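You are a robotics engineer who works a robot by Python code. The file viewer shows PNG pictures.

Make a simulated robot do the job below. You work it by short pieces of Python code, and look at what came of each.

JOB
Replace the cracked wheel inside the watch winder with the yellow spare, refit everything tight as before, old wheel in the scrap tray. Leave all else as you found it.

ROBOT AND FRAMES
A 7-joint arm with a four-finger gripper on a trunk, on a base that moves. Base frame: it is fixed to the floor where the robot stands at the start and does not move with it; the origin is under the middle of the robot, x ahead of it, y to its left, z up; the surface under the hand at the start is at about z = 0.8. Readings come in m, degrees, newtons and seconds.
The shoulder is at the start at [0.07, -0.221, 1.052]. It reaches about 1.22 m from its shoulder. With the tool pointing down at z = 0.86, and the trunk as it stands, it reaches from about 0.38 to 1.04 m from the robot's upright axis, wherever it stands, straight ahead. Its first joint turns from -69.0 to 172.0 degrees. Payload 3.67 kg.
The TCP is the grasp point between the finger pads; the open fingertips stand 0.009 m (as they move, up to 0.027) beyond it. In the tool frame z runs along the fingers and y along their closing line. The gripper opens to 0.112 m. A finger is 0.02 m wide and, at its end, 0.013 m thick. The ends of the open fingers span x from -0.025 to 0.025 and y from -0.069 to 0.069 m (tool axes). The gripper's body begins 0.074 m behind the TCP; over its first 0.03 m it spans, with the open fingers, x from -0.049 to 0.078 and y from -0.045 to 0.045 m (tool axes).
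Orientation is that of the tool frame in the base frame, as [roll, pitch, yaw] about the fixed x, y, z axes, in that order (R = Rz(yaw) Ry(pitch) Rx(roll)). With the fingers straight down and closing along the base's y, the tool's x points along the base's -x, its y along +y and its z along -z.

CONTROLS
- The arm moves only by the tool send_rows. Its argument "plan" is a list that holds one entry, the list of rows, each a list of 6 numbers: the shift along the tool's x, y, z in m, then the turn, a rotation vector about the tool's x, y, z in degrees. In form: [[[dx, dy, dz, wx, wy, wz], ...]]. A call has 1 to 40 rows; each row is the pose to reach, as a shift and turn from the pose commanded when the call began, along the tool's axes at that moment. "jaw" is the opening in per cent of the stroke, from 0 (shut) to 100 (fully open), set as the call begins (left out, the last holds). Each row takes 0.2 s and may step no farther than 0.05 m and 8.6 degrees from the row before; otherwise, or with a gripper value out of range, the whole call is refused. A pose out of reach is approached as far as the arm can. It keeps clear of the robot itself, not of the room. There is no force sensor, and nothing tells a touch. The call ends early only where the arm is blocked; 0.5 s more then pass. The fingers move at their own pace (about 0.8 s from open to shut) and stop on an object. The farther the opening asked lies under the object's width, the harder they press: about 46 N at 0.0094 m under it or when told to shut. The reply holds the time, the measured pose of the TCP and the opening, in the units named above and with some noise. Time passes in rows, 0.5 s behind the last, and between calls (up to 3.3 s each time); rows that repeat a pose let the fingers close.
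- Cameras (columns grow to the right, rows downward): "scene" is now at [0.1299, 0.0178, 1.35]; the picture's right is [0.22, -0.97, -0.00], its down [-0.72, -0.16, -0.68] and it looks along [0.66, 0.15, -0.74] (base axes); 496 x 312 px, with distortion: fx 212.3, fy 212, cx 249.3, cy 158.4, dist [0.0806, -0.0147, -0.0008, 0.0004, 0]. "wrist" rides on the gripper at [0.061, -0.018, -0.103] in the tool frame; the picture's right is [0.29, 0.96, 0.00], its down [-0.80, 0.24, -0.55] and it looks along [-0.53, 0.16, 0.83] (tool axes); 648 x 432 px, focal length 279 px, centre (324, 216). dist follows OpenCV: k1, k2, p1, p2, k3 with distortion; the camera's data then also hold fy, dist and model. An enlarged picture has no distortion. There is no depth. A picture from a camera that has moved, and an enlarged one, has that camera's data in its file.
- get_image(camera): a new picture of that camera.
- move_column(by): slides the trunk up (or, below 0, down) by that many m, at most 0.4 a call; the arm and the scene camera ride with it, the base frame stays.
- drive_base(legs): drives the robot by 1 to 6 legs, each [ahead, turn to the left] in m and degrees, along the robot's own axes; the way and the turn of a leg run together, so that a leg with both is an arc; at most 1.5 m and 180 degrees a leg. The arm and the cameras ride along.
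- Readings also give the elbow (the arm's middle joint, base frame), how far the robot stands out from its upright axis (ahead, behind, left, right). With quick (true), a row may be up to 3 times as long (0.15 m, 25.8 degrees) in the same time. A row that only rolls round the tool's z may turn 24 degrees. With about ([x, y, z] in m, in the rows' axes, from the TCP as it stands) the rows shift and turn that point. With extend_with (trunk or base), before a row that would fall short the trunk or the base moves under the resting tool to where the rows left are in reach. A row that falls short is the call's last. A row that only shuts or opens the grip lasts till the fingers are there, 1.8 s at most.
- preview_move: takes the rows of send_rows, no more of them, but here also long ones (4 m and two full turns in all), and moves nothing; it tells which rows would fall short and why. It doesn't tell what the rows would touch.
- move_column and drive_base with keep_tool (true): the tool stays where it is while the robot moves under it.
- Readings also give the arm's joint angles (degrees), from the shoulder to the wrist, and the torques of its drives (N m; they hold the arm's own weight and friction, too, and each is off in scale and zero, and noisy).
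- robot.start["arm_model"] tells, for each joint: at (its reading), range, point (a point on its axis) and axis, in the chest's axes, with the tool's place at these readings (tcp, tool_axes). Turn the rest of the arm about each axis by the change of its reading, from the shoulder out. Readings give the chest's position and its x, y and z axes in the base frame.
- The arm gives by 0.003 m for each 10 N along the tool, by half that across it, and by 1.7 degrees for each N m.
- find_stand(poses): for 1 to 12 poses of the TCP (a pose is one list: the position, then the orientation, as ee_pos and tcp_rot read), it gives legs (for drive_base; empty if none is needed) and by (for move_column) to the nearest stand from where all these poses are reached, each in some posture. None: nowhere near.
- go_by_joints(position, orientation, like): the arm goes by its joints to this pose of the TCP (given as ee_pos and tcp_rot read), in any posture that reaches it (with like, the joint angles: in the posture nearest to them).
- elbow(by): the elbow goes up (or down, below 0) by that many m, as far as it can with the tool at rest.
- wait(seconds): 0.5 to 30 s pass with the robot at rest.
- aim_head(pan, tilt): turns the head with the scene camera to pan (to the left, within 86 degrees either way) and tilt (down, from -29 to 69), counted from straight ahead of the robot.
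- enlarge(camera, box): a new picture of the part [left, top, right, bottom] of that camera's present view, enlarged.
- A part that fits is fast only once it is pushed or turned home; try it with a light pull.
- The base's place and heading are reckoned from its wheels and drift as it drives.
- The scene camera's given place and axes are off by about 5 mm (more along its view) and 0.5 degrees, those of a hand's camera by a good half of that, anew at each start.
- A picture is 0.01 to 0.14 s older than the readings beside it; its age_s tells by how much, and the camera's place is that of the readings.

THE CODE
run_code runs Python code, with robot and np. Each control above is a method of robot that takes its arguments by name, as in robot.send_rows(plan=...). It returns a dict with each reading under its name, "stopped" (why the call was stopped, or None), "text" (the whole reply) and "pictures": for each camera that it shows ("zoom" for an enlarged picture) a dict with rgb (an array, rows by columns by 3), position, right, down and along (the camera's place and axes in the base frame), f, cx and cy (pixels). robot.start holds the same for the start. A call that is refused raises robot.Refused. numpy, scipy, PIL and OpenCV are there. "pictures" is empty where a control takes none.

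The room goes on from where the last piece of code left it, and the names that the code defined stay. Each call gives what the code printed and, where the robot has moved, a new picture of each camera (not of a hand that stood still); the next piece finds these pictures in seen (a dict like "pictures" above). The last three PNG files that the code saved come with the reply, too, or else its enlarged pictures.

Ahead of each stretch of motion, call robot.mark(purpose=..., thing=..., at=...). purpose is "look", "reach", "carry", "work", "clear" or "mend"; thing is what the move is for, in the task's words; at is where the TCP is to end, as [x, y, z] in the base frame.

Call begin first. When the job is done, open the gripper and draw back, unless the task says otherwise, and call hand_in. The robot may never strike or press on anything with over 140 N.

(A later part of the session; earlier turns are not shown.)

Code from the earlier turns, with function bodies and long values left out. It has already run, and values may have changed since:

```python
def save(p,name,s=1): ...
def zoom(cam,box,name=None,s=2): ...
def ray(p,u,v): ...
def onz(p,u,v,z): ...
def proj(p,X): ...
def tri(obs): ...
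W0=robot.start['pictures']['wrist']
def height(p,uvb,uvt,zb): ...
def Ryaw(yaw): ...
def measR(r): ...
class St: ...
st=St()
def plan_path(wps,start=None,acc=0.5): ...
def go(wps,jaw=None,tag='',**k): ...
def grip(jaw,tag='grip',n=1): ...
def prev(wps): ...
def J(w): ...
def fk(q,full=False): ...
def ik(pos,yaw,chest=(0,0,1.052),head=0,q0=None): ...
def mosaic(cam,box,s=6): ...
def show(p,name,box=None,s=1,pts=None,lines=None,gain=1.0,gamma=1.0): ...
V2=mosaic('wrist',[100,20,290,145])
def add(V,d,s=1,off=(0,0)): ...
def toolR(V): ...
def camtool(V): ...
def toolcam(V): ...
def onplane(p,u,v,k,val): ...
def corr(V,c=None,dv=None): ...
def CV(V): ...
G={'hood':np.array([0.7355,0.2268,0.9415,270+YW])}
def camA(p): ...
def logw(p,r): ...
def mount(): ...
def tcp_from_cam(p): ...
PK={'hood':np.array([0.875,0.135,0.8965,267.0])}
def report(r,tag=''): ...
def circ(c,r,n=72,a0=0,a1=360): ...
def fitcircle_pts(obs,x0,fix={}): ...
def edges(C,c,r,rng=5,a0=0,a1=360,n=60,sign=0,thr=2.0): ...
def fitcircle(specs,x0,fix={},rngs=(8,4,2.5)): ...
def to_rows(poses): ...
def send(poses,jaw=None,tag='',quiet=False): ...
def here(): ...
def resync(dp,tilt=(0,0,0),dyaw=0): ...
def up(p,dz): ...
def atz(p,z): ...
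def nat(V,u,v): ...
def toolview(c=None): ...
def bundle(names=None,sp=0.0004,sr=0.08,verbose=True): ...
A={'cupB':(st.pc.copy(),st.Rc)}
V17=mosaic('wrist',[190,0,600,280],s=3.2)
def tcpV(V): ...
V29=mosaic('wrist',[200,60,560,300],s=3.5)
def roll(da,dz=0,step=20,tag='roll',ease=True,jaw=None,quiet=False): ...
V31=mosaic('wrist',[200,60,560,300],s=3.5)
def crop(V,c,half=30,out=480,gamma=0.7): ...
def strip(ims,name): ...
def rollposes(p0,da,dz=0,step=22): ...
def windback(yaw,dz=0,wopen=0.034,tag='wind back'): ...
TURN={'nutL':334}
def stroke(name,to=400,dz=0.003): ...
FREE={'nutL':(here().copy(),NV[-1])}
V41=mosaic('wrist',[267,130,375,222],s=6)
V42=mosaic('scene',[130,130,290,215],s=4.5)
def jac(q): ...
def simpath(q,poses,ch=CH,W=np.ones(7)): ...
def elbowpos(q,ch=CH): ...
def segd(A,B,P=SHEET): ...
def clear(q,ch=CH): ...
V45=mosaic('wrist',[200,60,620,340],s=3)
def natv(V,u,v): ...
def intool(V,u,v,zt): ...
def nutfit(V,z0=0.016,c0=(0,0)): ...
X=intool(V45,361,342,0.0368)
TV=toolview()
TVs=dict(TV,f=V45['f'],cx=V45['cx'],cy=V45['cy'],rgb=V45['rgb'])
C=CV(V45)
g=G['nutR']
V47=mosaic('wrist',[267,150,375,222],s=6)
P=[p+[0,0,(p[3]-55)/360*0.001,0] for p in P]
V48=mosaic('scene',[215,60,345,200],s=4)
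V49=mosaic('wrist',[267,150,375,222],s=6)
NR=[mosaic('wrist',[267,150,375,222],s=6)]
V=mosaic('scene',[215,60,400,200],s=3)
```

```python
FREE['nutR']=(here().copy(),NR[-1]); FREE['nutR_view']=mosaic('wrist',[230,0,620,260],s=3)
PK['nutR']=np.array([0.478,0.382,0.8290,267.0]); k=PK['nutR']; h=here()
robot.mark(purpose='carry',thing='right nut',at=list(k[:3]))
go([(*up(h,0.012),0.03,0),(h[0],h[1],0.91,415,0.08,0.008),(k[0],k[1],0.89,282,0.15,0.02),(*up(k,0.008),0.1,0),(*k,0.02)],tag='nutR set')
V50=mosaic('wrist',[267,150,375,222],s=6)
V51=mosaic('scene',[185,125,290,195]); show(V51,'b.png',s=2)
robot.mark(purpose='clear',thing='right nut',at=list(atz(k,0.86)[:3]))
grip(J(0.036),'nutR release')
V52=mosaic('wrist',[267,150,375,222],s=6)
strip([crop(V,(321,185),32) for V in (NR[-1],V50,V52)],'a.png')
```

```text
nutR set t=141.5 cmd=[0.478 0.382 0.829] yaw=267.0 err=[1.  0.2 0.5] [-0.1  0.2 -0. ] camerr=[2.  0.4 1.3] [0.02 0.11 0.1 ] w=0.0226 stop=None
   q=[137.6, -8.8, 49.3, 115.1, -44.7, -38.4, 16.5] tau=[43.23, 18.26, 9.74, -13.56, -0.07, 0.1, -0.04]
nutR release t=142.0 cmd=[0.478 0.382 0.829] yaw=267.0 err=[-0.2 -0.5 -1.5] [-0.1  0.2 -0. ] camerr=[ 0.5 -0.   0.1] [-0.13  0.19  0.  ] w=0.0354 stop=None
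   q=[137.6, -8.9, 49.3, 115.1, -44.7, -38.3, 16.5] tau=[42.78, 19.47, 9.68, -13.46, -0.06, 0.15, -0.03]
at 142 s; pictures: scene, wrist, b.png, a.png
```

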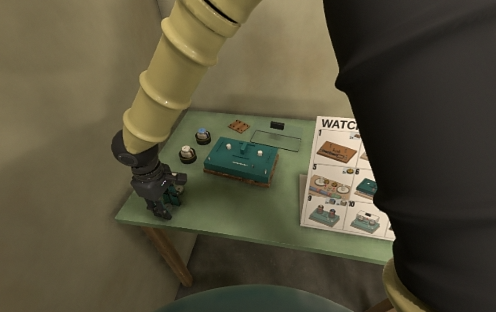

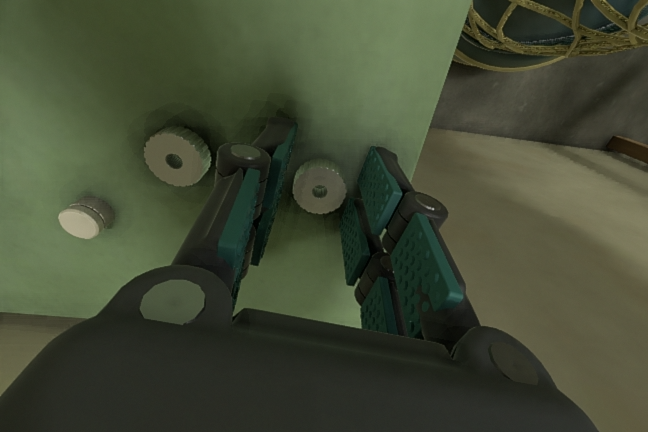

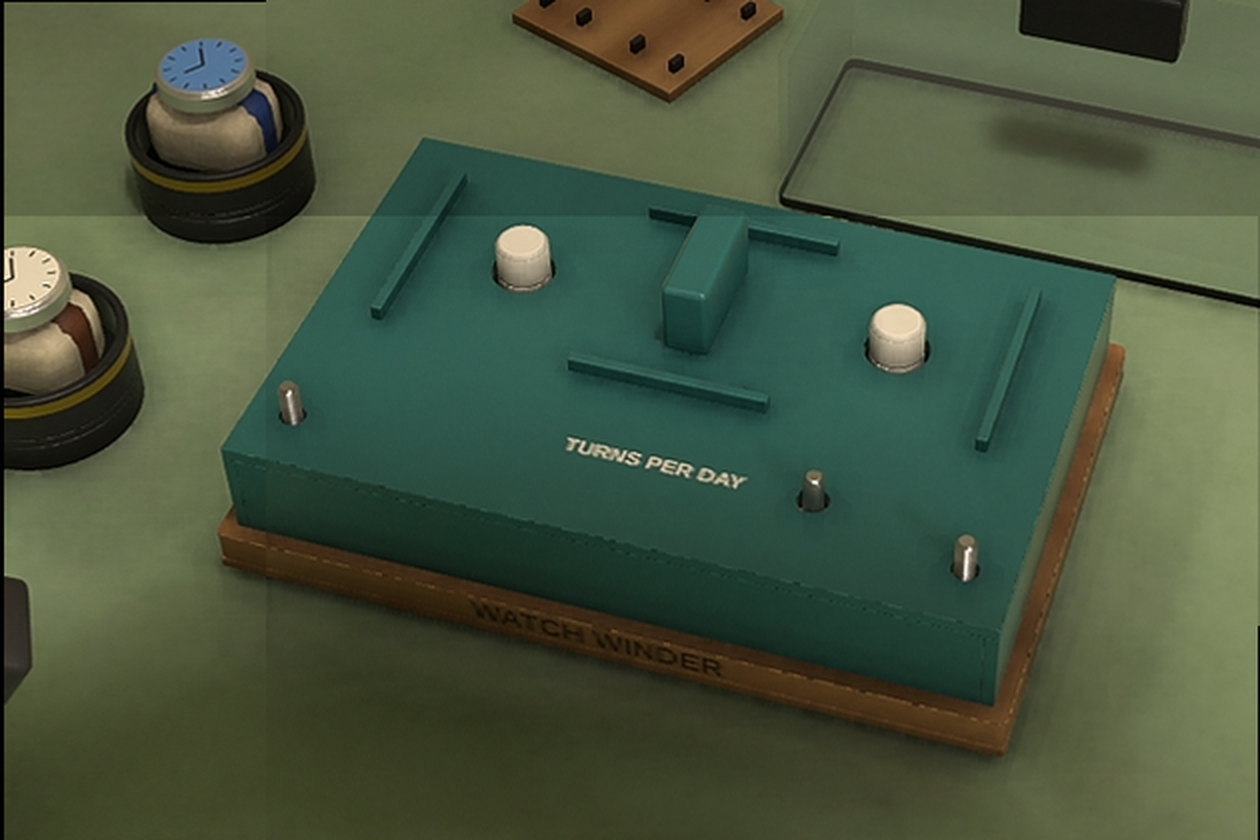

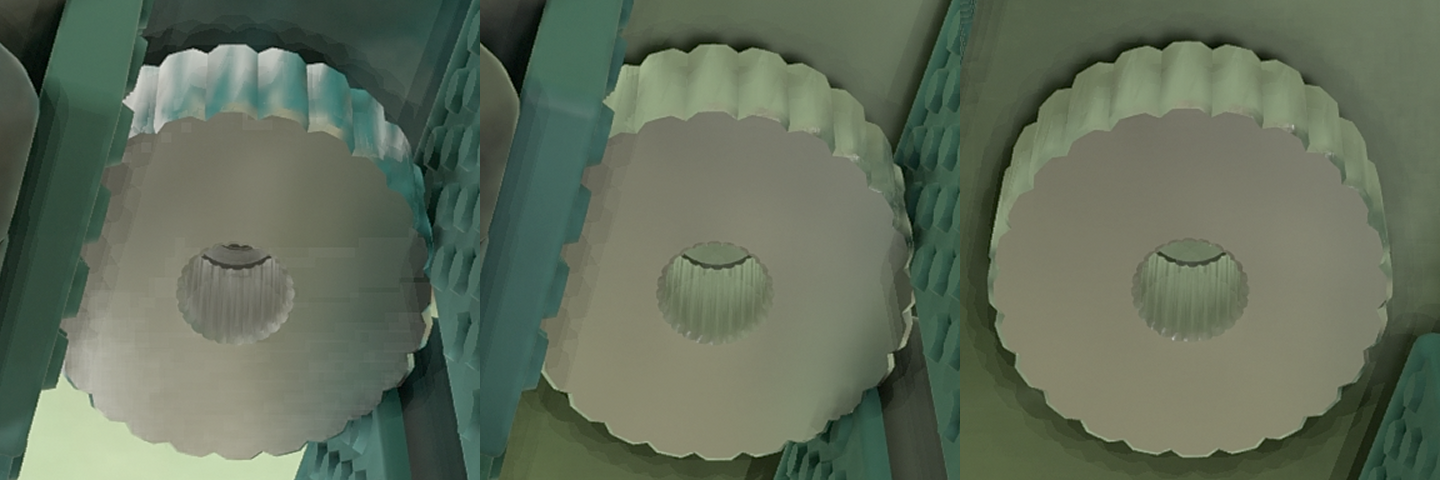

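```python
C=CV(V51); h2=lambda u,v:(u/2,v/2)
dk={n:onz(C,*h2(*uv),0.8463) for n,uv in dict(dFL=(221,447),dBL=(423,138),dBR=(1116,279),dFR=(1001,634),holeL=(292,414),holeR=(965,570),holeK=(813,499)).items()}
for n,v in dk.items(): print(n,v)
ang=lambda a,b:np.degrees(np.arctan2(b[1]-a[1],b[0]-a[0]))
print(ang(dk['dFR'],dk['dFL'])-90,ang(dk['dBR'],dk['dBL'])-90,ang(dk['holeR'],dk['holeL'])-90)
print(height(C,h2(705,353),h2(706,296),0.8463),height(C,h2(292,414),h2(287,384),0.8463),height(C,h2(813,499),h2(814,474),0.8463))
H=[onz(C,*h2(*uv),0.8665) for uv in [(662,290),(707,297),(749,215),(710,208)]]; print(H,np.mean(H,0))
C=CV(V17); H=[onz(C,*uv,0.8655) for uv in [(392,60),(735,175),(690,300),(362,198)]]; print(H,np.mean(H,0))
```

```text
dFL [0.6449 0.3376 0.8463]
dBL [0.7873 0.333  0.8463]
dBR [0.7805 0.1102 0.8463]
dFR [0.6371 0.1144 0.8463]
holeL [0.6622 0.3238 0.8463]
holeR [0.6562 0.1282 0.8463]
holeK [0.6701 0.1738 0.8463]
-1.9998754159823164 -1.7485393834933092 -1.7800488303563355
(array([0.7173, 0.2188, 0.8463]), array([0.7175, 0.218 , 0.8686])) (array([0.6622, 0.3238, 0.8463]), array([0.6623, 0.3236, 0.8581])) (array([0.6701, 0.1738, 0.8463]), array([0.6702, 0.1736, 0.8562]))
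[array([0.7187, 0.2315, 0.8665]), array([0.7194, 0.2183, 0.8665]), array([0.7567, 0.2167, 0.8665]), array([0.7567, 0.2287, 0.8665])] [0.7379 0.2238 0.8665]
[array([0.7548, 0.2185, 0.8655]), array([0.7141, 0.2196, 0.8655]), array([0.7138, 0.2334, 0.8655]), array([0.7553, 0.2322, 0.8655])] [0.7345 0.2259 0.8655]
at 142 s; pictures: none, as the robot has not moved
```

```python
G['deck']=np.array([0.7350,0.2236,0.8768,178.2]); g=G['deck']
robot.mark(purpose='reach',thing='deck of the watch winder',at=list(g[:3]))
go([(*atz(k,0.855),0.1,0.0),(k[0]+0.015,k[1]-0.01,0.915,250,0.15,0.02),(g[0],g[1],0.93,182,0.2,0.015),(*atz(g,0.903),0.08)],tag='over deck')
V53=mosaic('wrist',[100,0,560,290],s=3); show(V53,'a.png')
```

```text
over deck t=145.5 cmd=[0.735  0.2236 0.903 ] yaw=178.2 err=[-0.2 -0.6 -1.1] [ 0.1 -0.   0.1] camerr=[ 0.1 -1.5 -0.4] [ 0.07 -0.07  0.07] w=0.0354 stop=None
   q=[145.9, 2.1, 22.3, 109.6, -21.6, -40.8, 57.6] tau=[48.34, 2.86, 6.14, -17.35, -0.08, 0.29, -0.08]
at 145 s; pictures: scene, wrist, a.png
```

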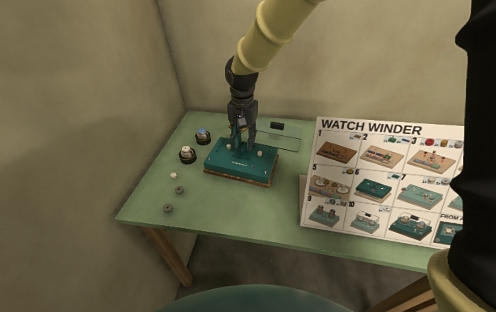

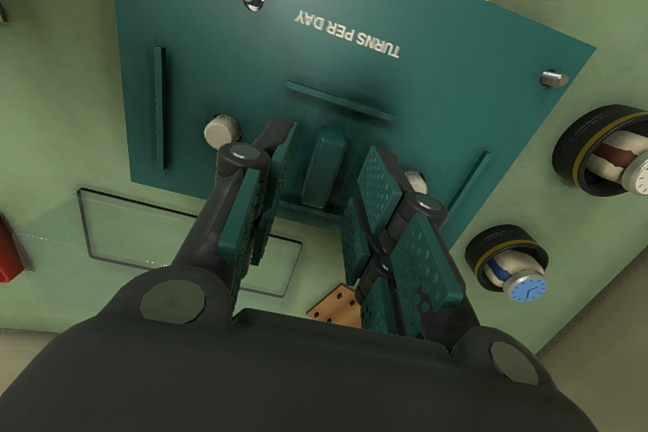

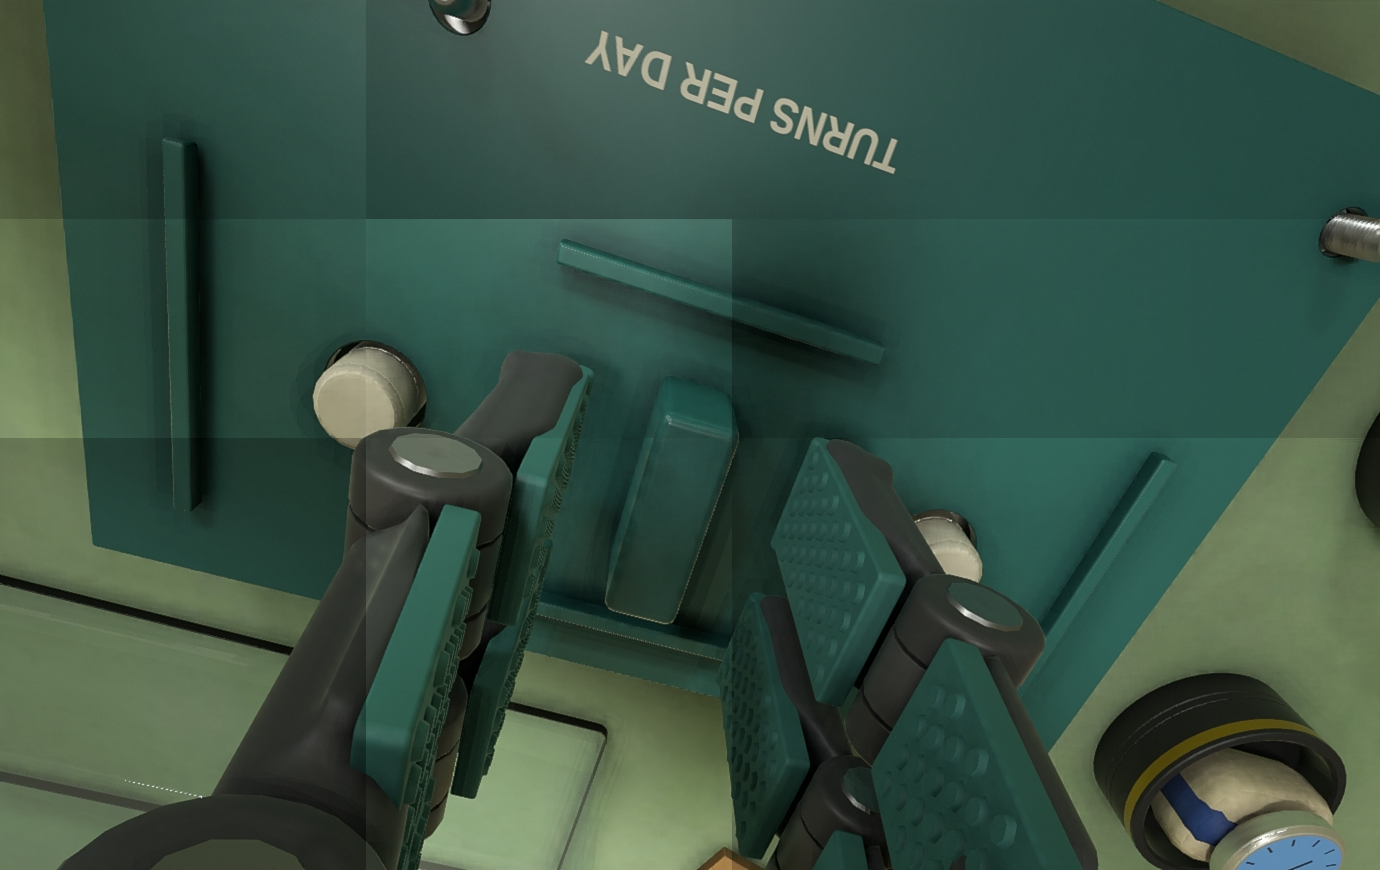

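```python
TOFF=np.array([-0.0005,0.0005,0])
zt=0.9023-0.8463
Hh=np.array([intool(V53,*uv,0.9023-0.8675) for uv in [(661,412),(739,436),(675,627),(603,609)]]); print(Hh*1000,(Hh.mean(0)-TOFF)*1000)
a=intool(V53,93,544,zt); b=intool(V53,44,0,zt); print('right edge',a,b,ang(a,b))
a=intool(V53,93,544,zt); b=intool(V53,718,695,zt); print('back edge',a,b,ang(a,b))
a=intool(V53,1050,749,zt); b=intool(V53,1380,298,zt); print('left edge',a,b,ang(a,b))
a=intool(V53,1158,0,zt); b=intool(V53,1380,96,zt); print('front edge',a,b,ang(a,b))
C=CV(V51); print(onz(CV(V42),13/2,606/2,0.8))
print([onz(dict(seen['scene']),u,v,0.8) for u,v in [(115,218),(300,250),(420,270)]])
```

```text
[[ 18.274   -5.6629  34.8   ]
 [ 18.1996   8.1223  34.8   ]
 [-21.4708   8.9673  34.8   ]
 [-21.6293  -5.4356  34.8   ]] [-1.1566  0.9978 34.8   ]
right edge [-0.0506 -0.1109  0.056 ] [ 0.0447 -0.111   0.056 ] -0.06925394818216206
back edge [-0.0506 -0.1109  0.056 ] [-0.0494  0.0282  0.056 ] 89.53544918203436
left edge [-0.0411  0.1121  0.056 ] [0.0687 0.1125 0.056 ] 0.21440511285045344
front edge [0.0935 0.0496 0.056 ] [0.0933 0.0903 0.056 ] 90.25579724782342
[0.4829 0.5172 0.8   ]
[array([0.4198, 0.5054, 0.8   ]), array([ 0.4648, -0.0072,  0.8   ]), array([ 0.4991, -0.2762,  0.8   ])]
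at 145 s; pictures: none, as the robot has not moved
```

```python
G['deck']=np.array([0.7360,0.2242,0.8772,178.2]); g=G['deck']
go([(*g,0.05)],tag='deck down')
grip(0,'deck grip'); A['deck']=(st.pc.copy(),st.Rc)
V54=mosaic('wrist',[70,0,648,290],s=3); show(V54,'a.png',s=0.8)
V55=mosaic('scene',[195,125,290,195])
robot.mark(purpose='carry',thing='deck of the watch winder',at=[0.565,0.221,0.8615])
go([(*up(g,0.016),0.02)],tag='deck lift')
V56=mosaic('wrist',[70,0,648,290],s=3); show(V56,'b.png',s=0.8)
V57=mosaic('scene',[195,125,290,195]); show(V57,'c.png',s=2)
```

```text
deck down t=146.4 cmd=[0.736  0.2242 0.8772] yaw=178.2 err=[-0.1  0.4 -0.3] [-0.  -0.1  0.1] camerr=[-0.6 -1.9 -1.2] [0.09 0.07 0.12] w=0.0354 stop=None
   q=[143.9, 1.1, 21.6, 109.8, -21.8, -38.4, 57.7] tau=[49.79, 4.2, 5.76, -16.31, -0.04, 0.31, 0.04]
deck grip t=146.9 cmd=[0.736  0.2242 0.8772] yaw=178.2 err=[-0.4 -0.6 -1. ] [-0.  -0.1  0.1] camerr=[-0.8 -2.8 -2.5] [ 0.04 -0.    0.05] w=0.0141 stop=None
   q=[143.9, 1.1, 21.6, 109.9, -21.8, -38.3, 57.8] tau=[49.72, 2.99, 5.26, -16.15, -0.02, 0.32, 0.04]
deck lift t=148.4 cmd=[0.736  0.2242 0.8932] yaw=178.2 err=[-0.4 -0.6 -1.7] [-0.  -0.2  0.1] camerr=[-0.5 -0.8 -1.2] [ 0.05 -0.04  0.1 ] w=0.0141 stop=None
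   q=[145.2, 1.4, 21.9, 109.6, -21.3, -39.9, 57.4] tau=[49.98, 4.2, 6.16, -17.93, 0.03, 0.07, -0.02]
at 148 s; pictures: scene, wrist, a.png, b.png, c.png
```

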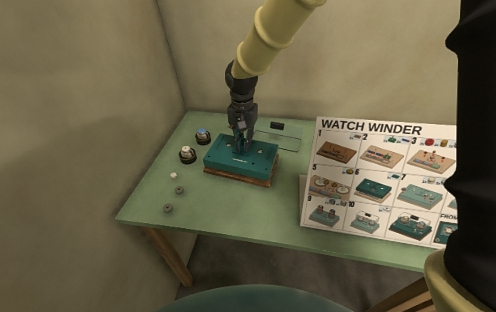

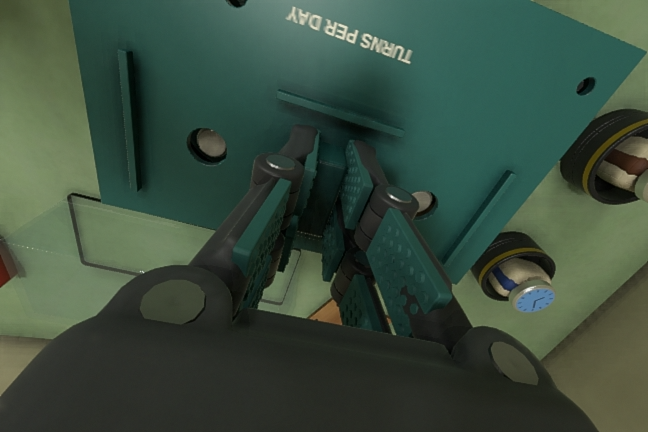

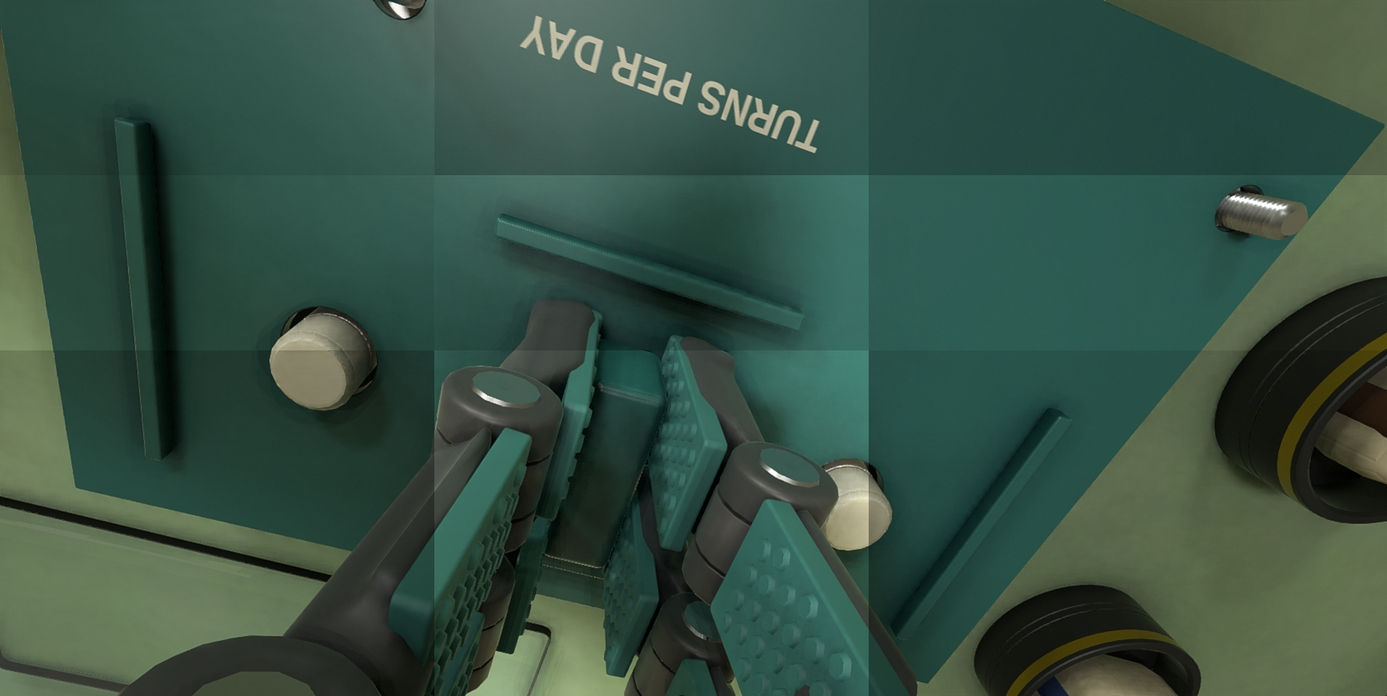

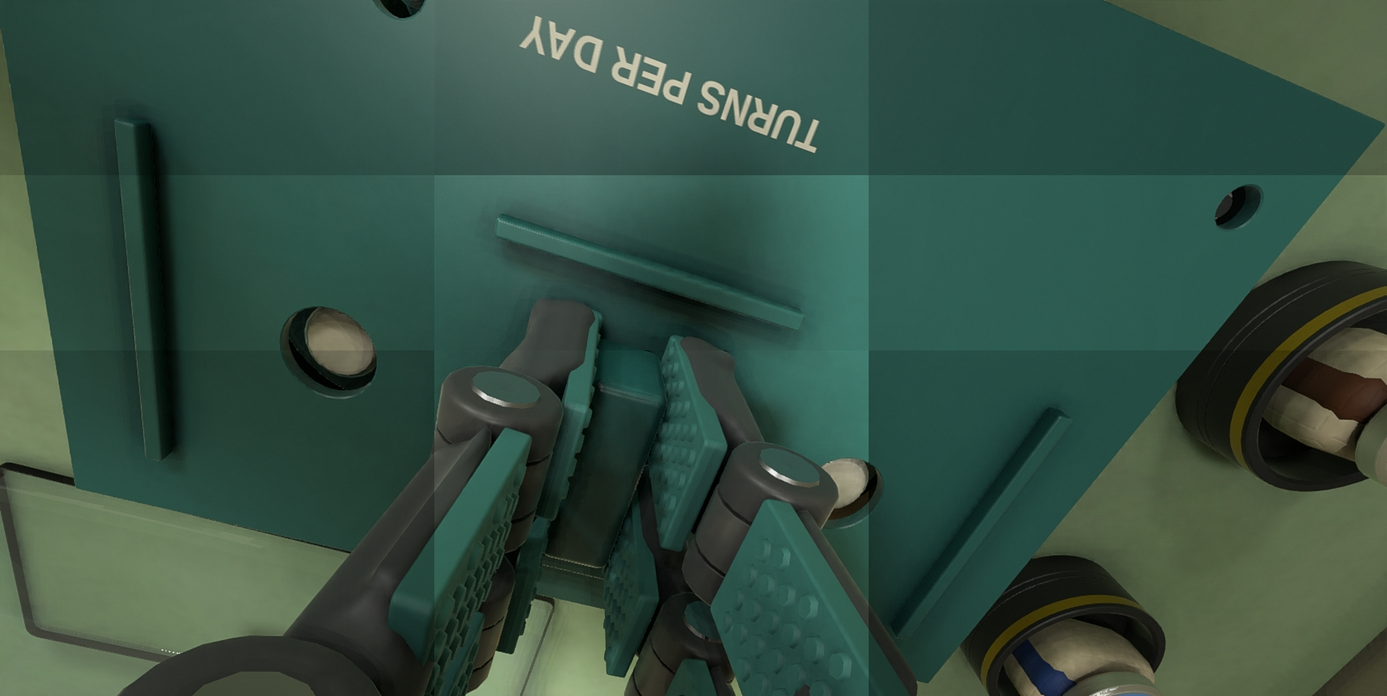

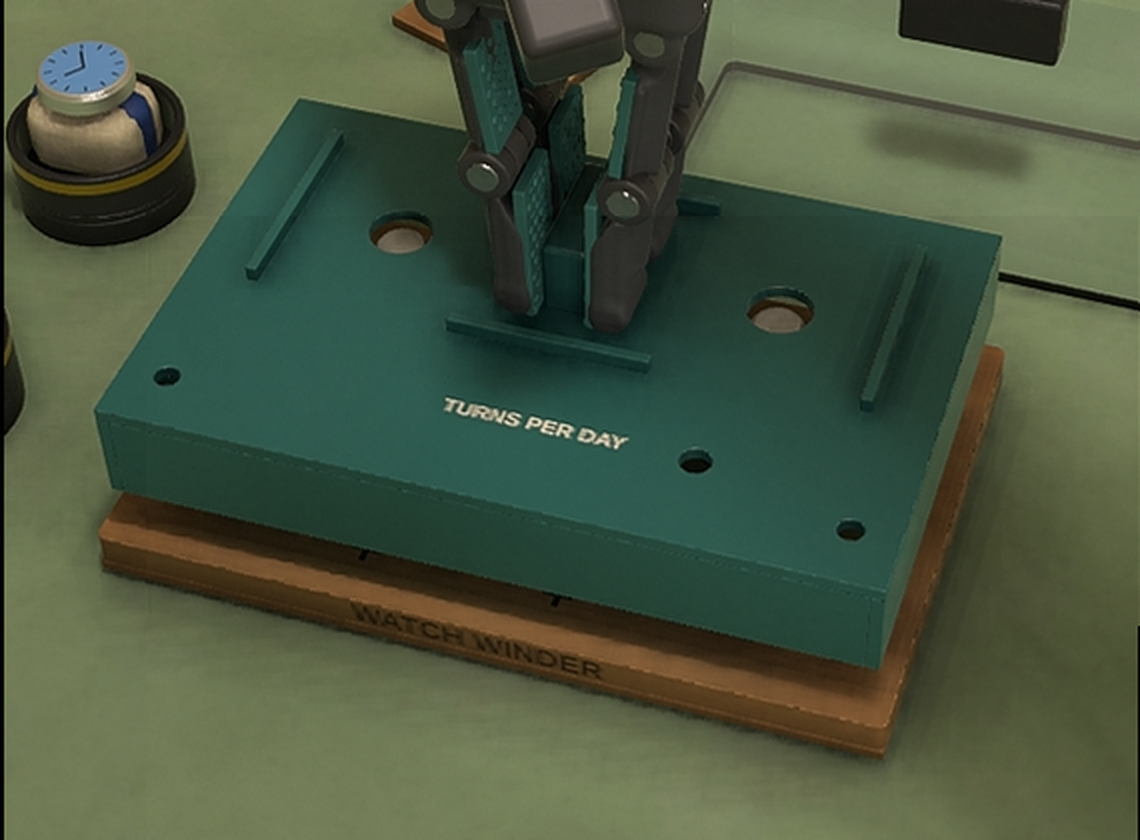

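```python
PK['deck']=np.array([0.565,0.224,0.861,178.2]); k=PK['deck']
go([(*up(g,0.07),0.08,0.015),(*atz(k,g[2]+0.07),0.15,0.03),(*up(k,0.012),0.1,0),(*k,0.025)],tag='deck set')
V58=mosaic('wrist',[70,0,648,290],s=3); show(V58,'a.png',s=0.8)
V59=mosaic('scene',[185,125,290,235]); show(V59,'b.png',s=2)
```

```text
deck set t=151.7 cmd=[0.565 0.224 0.861] yaw=178.2 err=[-0.5  0.2 -1.1] [-0.  -0.2  0.1] camerr=[-0.1 -1.1 -0.8] [ 0.01 -0.14  0.14] w=0.0141 stop=None
   q=[152.7, -6.6, 28.7, 127.3, -17.2, -26.6, 67.1] tau=[37.82, 13.46, 3.91, -14.53, -0.09, 0.29, -0.03]
at 152 s; pictures: scene, wrist, a.png, b.png
```

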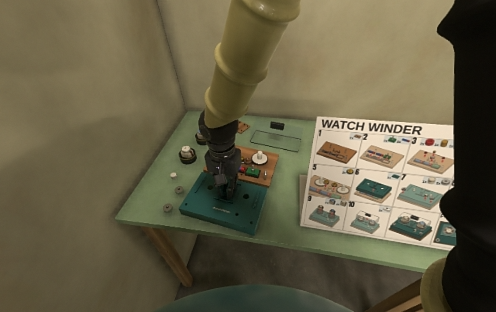

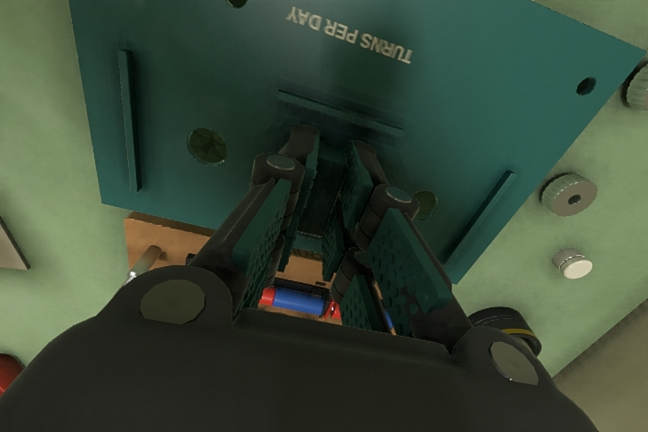

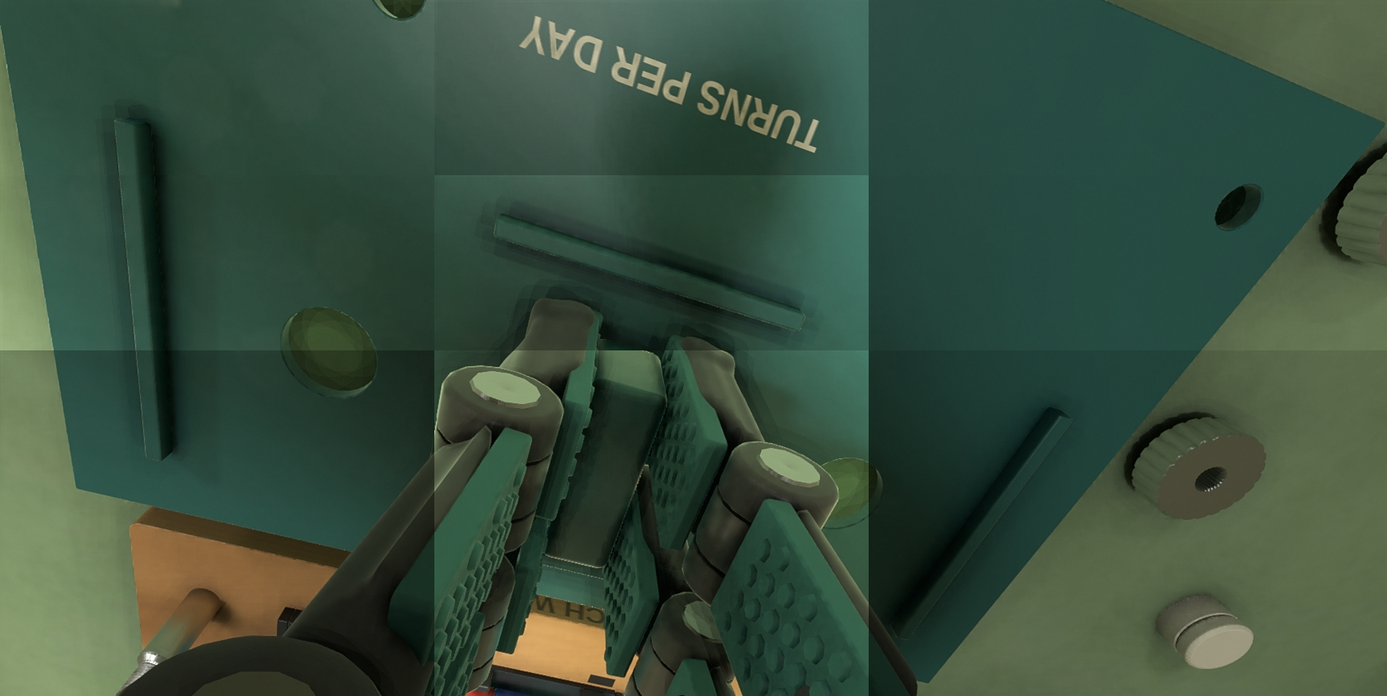

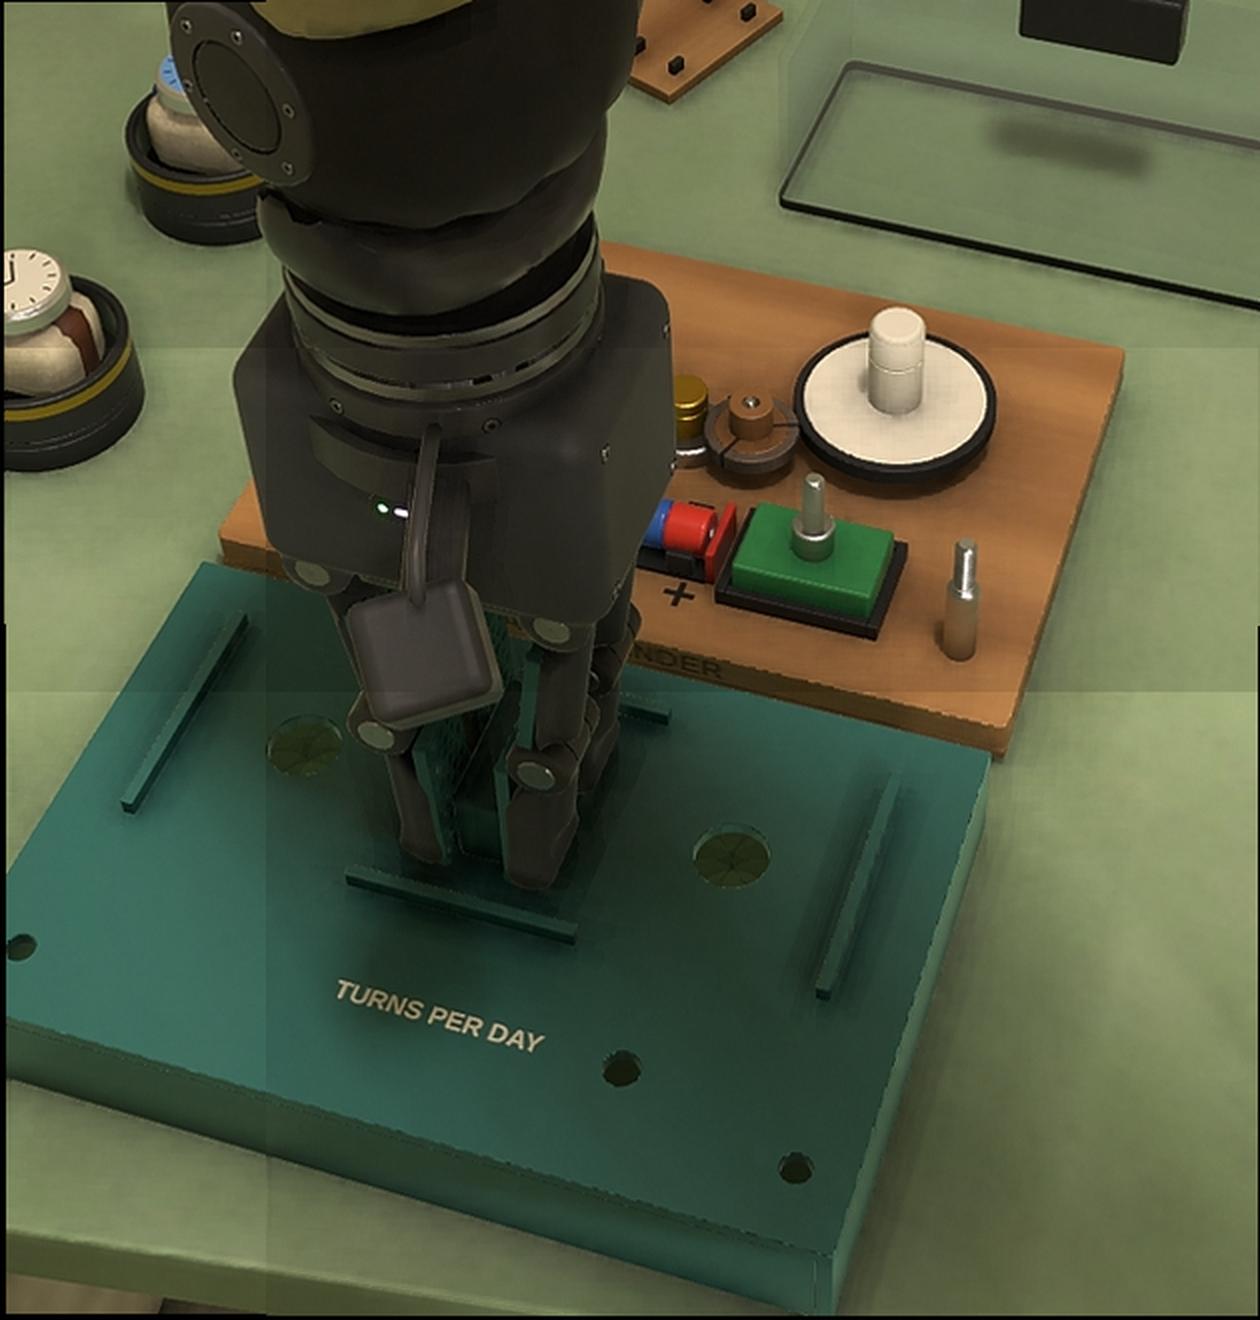

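```python
V60=mosaic('scene',[228,143,282,183]); C=CV(V60); show(V60,'a.png',s=4)
C=CV(V59)
print('plate top',height(C,h2(1003,757),h2(1006,726),0.7995))
print('big hub',height(C,h2(896,400),h2(897,320),0.830), onz(C,*h2(897,320),0.859))
for z in (0.835,0.84,0.845): print(z,'idler',onz(C,*h2(751,401),z),'motor',onz(C,*h2(687,386),z))
for z in (0.826,0.83,0.834): print(z,'big',onz(C,*h2(896,398),z),onz(C,*h2(795,398),z),onz(C,*h2(996,398),z))
print('pot',onz(C,*h2(814,478),0.8562))
# the spare
CS=CV(V2)
print(tri([(CS,138,172),(corr(dict(W0,cam='wrist')),314,238.7)]))
for z in (0.812,0.816,0.82): print(z,onz(CS,138,172,z))
```

```text
plate top (array([0.6346, 0.1103, 0.7995]), array([0.6346, 0.1103, 0.8131]))
big hub (array([0.7303, 0.1645, 0.83  ]), array([0.7302, 0.1653, 0.862 ])) [0.7333 0.1659 0.859 ]
0.835 idler [0.7137 0.2039 0.835 ] motor [0.7146 0.2236 0.835 ]
0.84 idler [0.7089 0.2025 0.84  ] motor [0.7098 0.222  0.84  ]
0.845 idler [0.7041 0.2011 0.845 ] motor [0.705  0.2204 0.845 ]
0.826 big [0.7351 0.1656 0.826 ] [0.7271 0.1943 0.826 ] [0.743  0.1371 0.826 ]
0.83 big [0.7311 0.1647 0.83  ] [0.7232 0.1933 0.83  ] [0.739  0.1365 0.83  ]
0.834 big [0.7272 0.1639 0.834 ] [0.7193 0.1922 0.834 ] [0.735  0.1359 0.834 ]
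pot [0.6695 0.1733 0.8562]
(array([ 0.9455, -0.2118,  0.8171]), [0.0016886154033457137, 0.0016886154033457928])
0.812 [ 0.9493 -0.2152  0.812 ]
0.816 [ 0.9476 -0.2134  0.816 ]
0.82 [ 0.9459 -0.2116  0.82  ]
at 152 s; pictures: a.png
```

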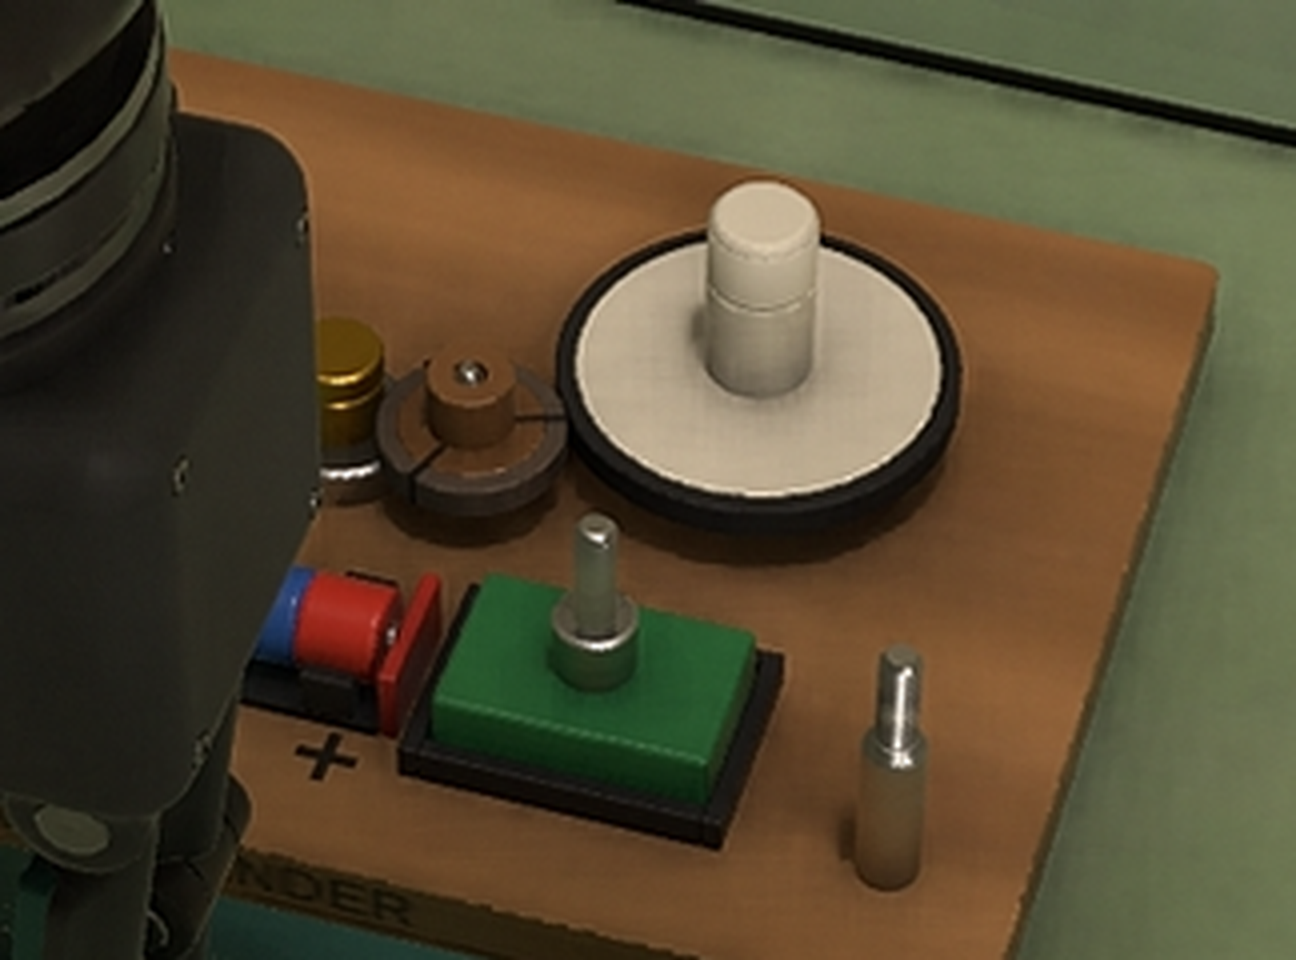

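```python
robot.mark(purpose='clear',thing='deck of the watch winder',at=list(atz(k,0.89)[:3]))
grip(J(0.026),'deck release')
V61=mosaic('wrist',[70,0,648,290],s=2)
th=np.radians(70); tgt=np.array([0.711,0.203])-0.017*np.array([np.cos(th),np.sin(th)])
robot.mark(purpose='reach',thing='cracked wheel',at=[tgt[0],tgt[1],0.858])
go([(*atz(k,0.89),0.1,0.0),(k[0]+0.02,k[1],0.92,160,0.15,0.02),(tgt[0],tgt[1],0.92,78,0.15,0.012),(tgt[0],tgt[1],0.897,70,0.08)],tag='over wheel')
V62=mosaic('wrist',[230,20,500,250],s=5); show(V62,'a.png')
V63=mosaic('scene',[195,135,285,195]); show(V63,'b.png',s=2.4)
```

```text
deck release t=152.2 cmd=[0.565 0.224 0.861] yaw=178.2 err=[-0.2  0.1 -1.1] [ 0.1 -0.2  0.1] camerr=[ 0.2 -1.2 -0.9] [ 0.03 -0.15  0.13] w=0.0257 stop=None
   q=[152.7, -6.6, 28.7, 127.3, -17.2, -26.6, 67.1] tau=[36.39, 13.41, 3.68, -13.52, 0.04, 0.09, 0.02]
over wheel t=156.5 cmd=[0.7052 0.187  0.897 ] yaw=70.0 err=[-0.9 -0.2 -0.4] [0.1 0.2 0.2] camerr=[-1.7 -0.9 -1. ] [0.01 0.2  0.18] w=0.0257 stop=None
   q=[153.2, -12.6, 9.6, 116.2, 11.7, -35.7, 136.1] tau=[42.68, 11.52, 0.35, -16.26, 0.03, 0.28, -0.04]
at 157 s; pictures: scene, wrist, a.png, b.png
```

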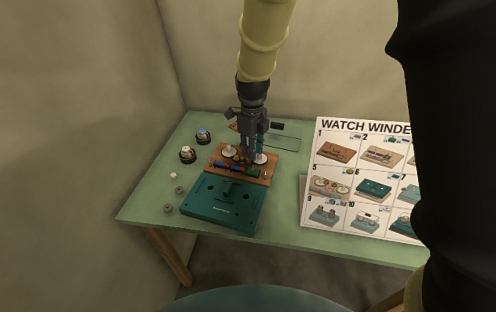

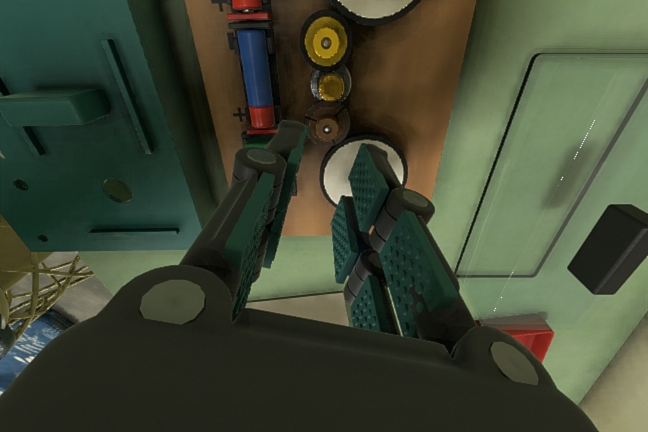

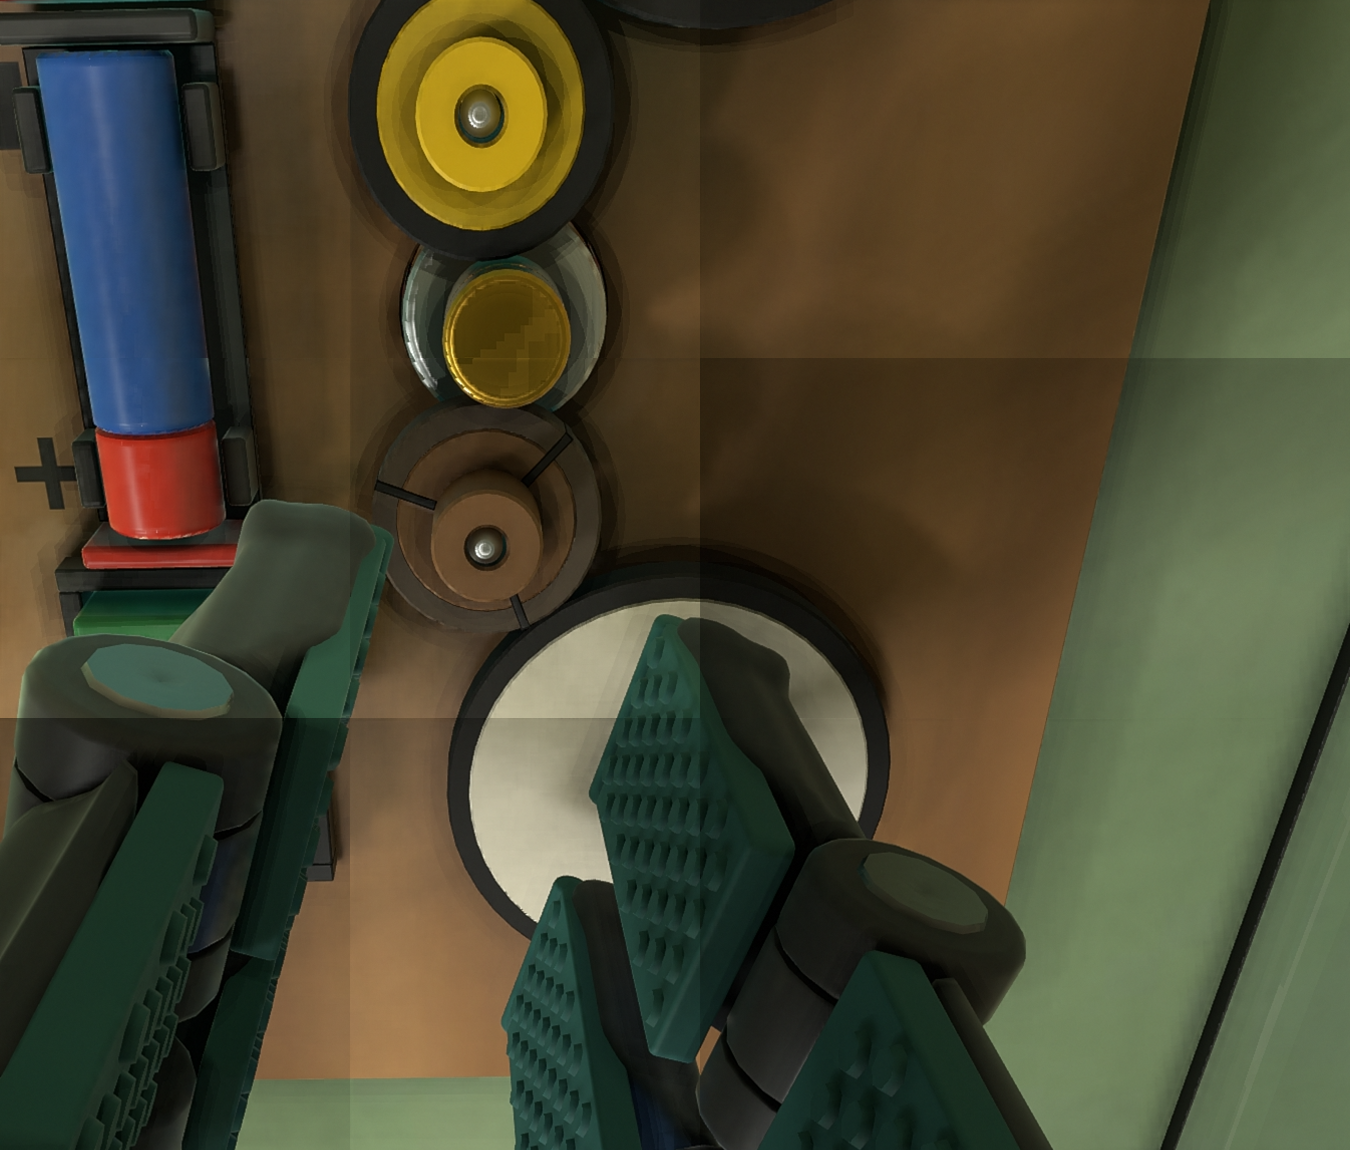

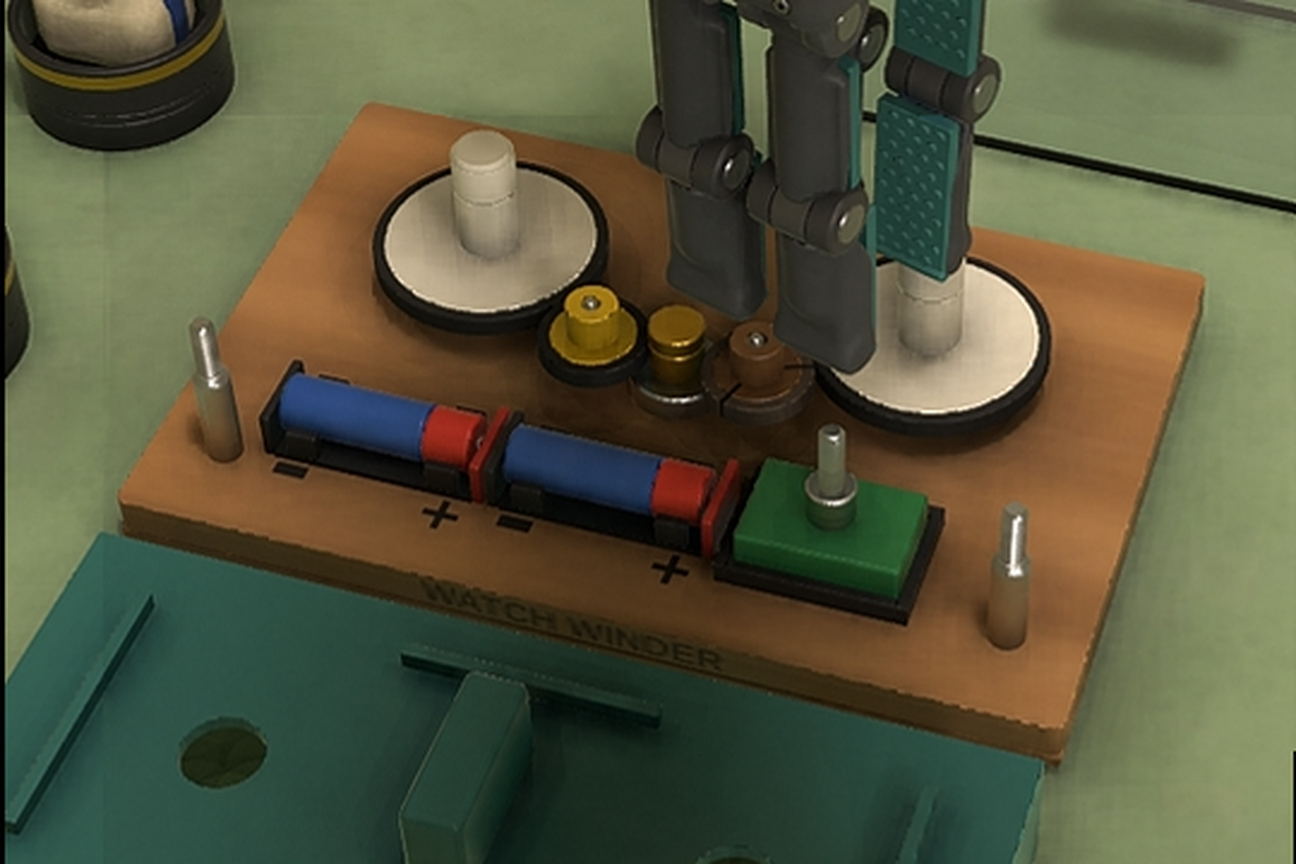

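```python
Cw=CV(V62); Cs=CV(V63); s=2.4
W={}
for n,a,b in [('idR',(486,547),(756,339)),('idL',(481,115),(591,303)),('mot',(507,338),(677,324))]:
    W[n],e=tri([(Cw,*a),(Cs,b[0]/s,b[1]/s)]); print(n,W[n],np.array(e)*1000)
def cfit(Cw,pts,x0,z): 
    x,e=fitcircle_pts([(Cw,pts)],x0,fix={2:z}); x2,e2,n=fitcircle([(Cw,{})],x,fix={2:z},rngs=(3,2)); return x,x2,e2
zt=W['idL'][2]
print('hubL',cfit(Cw,[(416,115),(547,115),(481,37),(481,191)],[*W['idL'],0.0065],zt))
print('hubR',cfit(Cw,[(431,547),(542,547),(486,493),(486,601)],[*W['idR'],0.0065],zt))
print('mot',cfit(Cw,[(444,338),(571,338),(507,268),(507,408)],[*W['mot'],0.0065],W['mot'][2]))
for z in (0.826,0.828,0.83):
    print(z,'tyreL',fitcircle_pts([(Cw,[(349,105),(613,105),(480,256),(390,212),(572,216)])],[*W['idL'][:2],z,0.0145],fix={2:z}),
      'big',fitcircle_pts([(Cw,[(470,790),(868,765),(680,600),(530,660),(815,655),(520,915)])],[0.733,0.165,z,0.028],fix={2:z}))
print('hub height',height(Cs,(593/s,350/s),(592/s,322/s),0.829))
print('big top (scene)',[fitcircle_pts([(Cs,np.array([(385,236),(596,238),(490,311),(420,292),(555,182),(420,183)])/s)],[0.736,0.281,z,0.028],fix={2:z})[0] for z in (0.827,0.829)],onz(Cs,483/s,147/s,0.859))
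print('pot',onz(Cs,831/s,432/s,0.8562),'battery',onz(Cs,735/s,463/s,0.832))
pc,Rc=tcpV(V62); print('tcp',pc)
```

```text
idR [0.7077 0.2027 0.8406] [0.4007 0.4007]
idL [0.7089 0.2444 0.8407] [0.1883 0.1883]
mot [0.7109 0.2236 0.8371] [0.4973 0.4973]
hubL (array([0.7089, 0.2444, 0.8407, 0.0063]), array([0.7089, 0.2444, 0.8407, 0.0064]), 0.17)
hubR (array([0.7075, 0.2029, 0.8407, 0.0062]), array([0.7075, 0.2028, 0.8407, 0.0061]), 0.68)
mot (array([0.7107, 0.2239, 0.8371, 0.0068]), array([0.7106, 0.2238, 0.8371, 0.0068]), 0.69)
0.826 tyreL (array([0.7089, 0.2447, 0.826 , 0.0139]), 0.9003842227073848) big (array([0.7305, 0.1636, 0.826 , 0.0272]), 1.8125659886774736)
0.828 tyreL (array([0.7089, 0.2447, 0.828 , 0.0137]), 0.9003842233131857) big (array([0.7302, 0.1646, 0.828 , 0.0269]), 1.8125660035762043)
0.83 tyreL (array([0.7089, 0.2448, 0.83  , 0.0136]), 0.90038422420958) big (array([0.73  , 0.1656, 0.83  , 0.0266]), 1.8125659883705594)
hub height (array([0.7048, 0.2429, 0.829 ]), array([0.7049, 0.2427, 0.8386]))
big top (scene) [array([0.7386, 0.2816, 0.827 , 0.0268]), array([0.7366, 0.2807, 0.829 , 0.0267])] [0.7366 0.2803 0.859 ]
pot [0.669  0.1735 0.8562] battery [0.6755 0.1982 0.832 ]
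tcp [0.7035 0.1862 0.896 ]
at 157 s; pictures: none, as the robot has not moved
```

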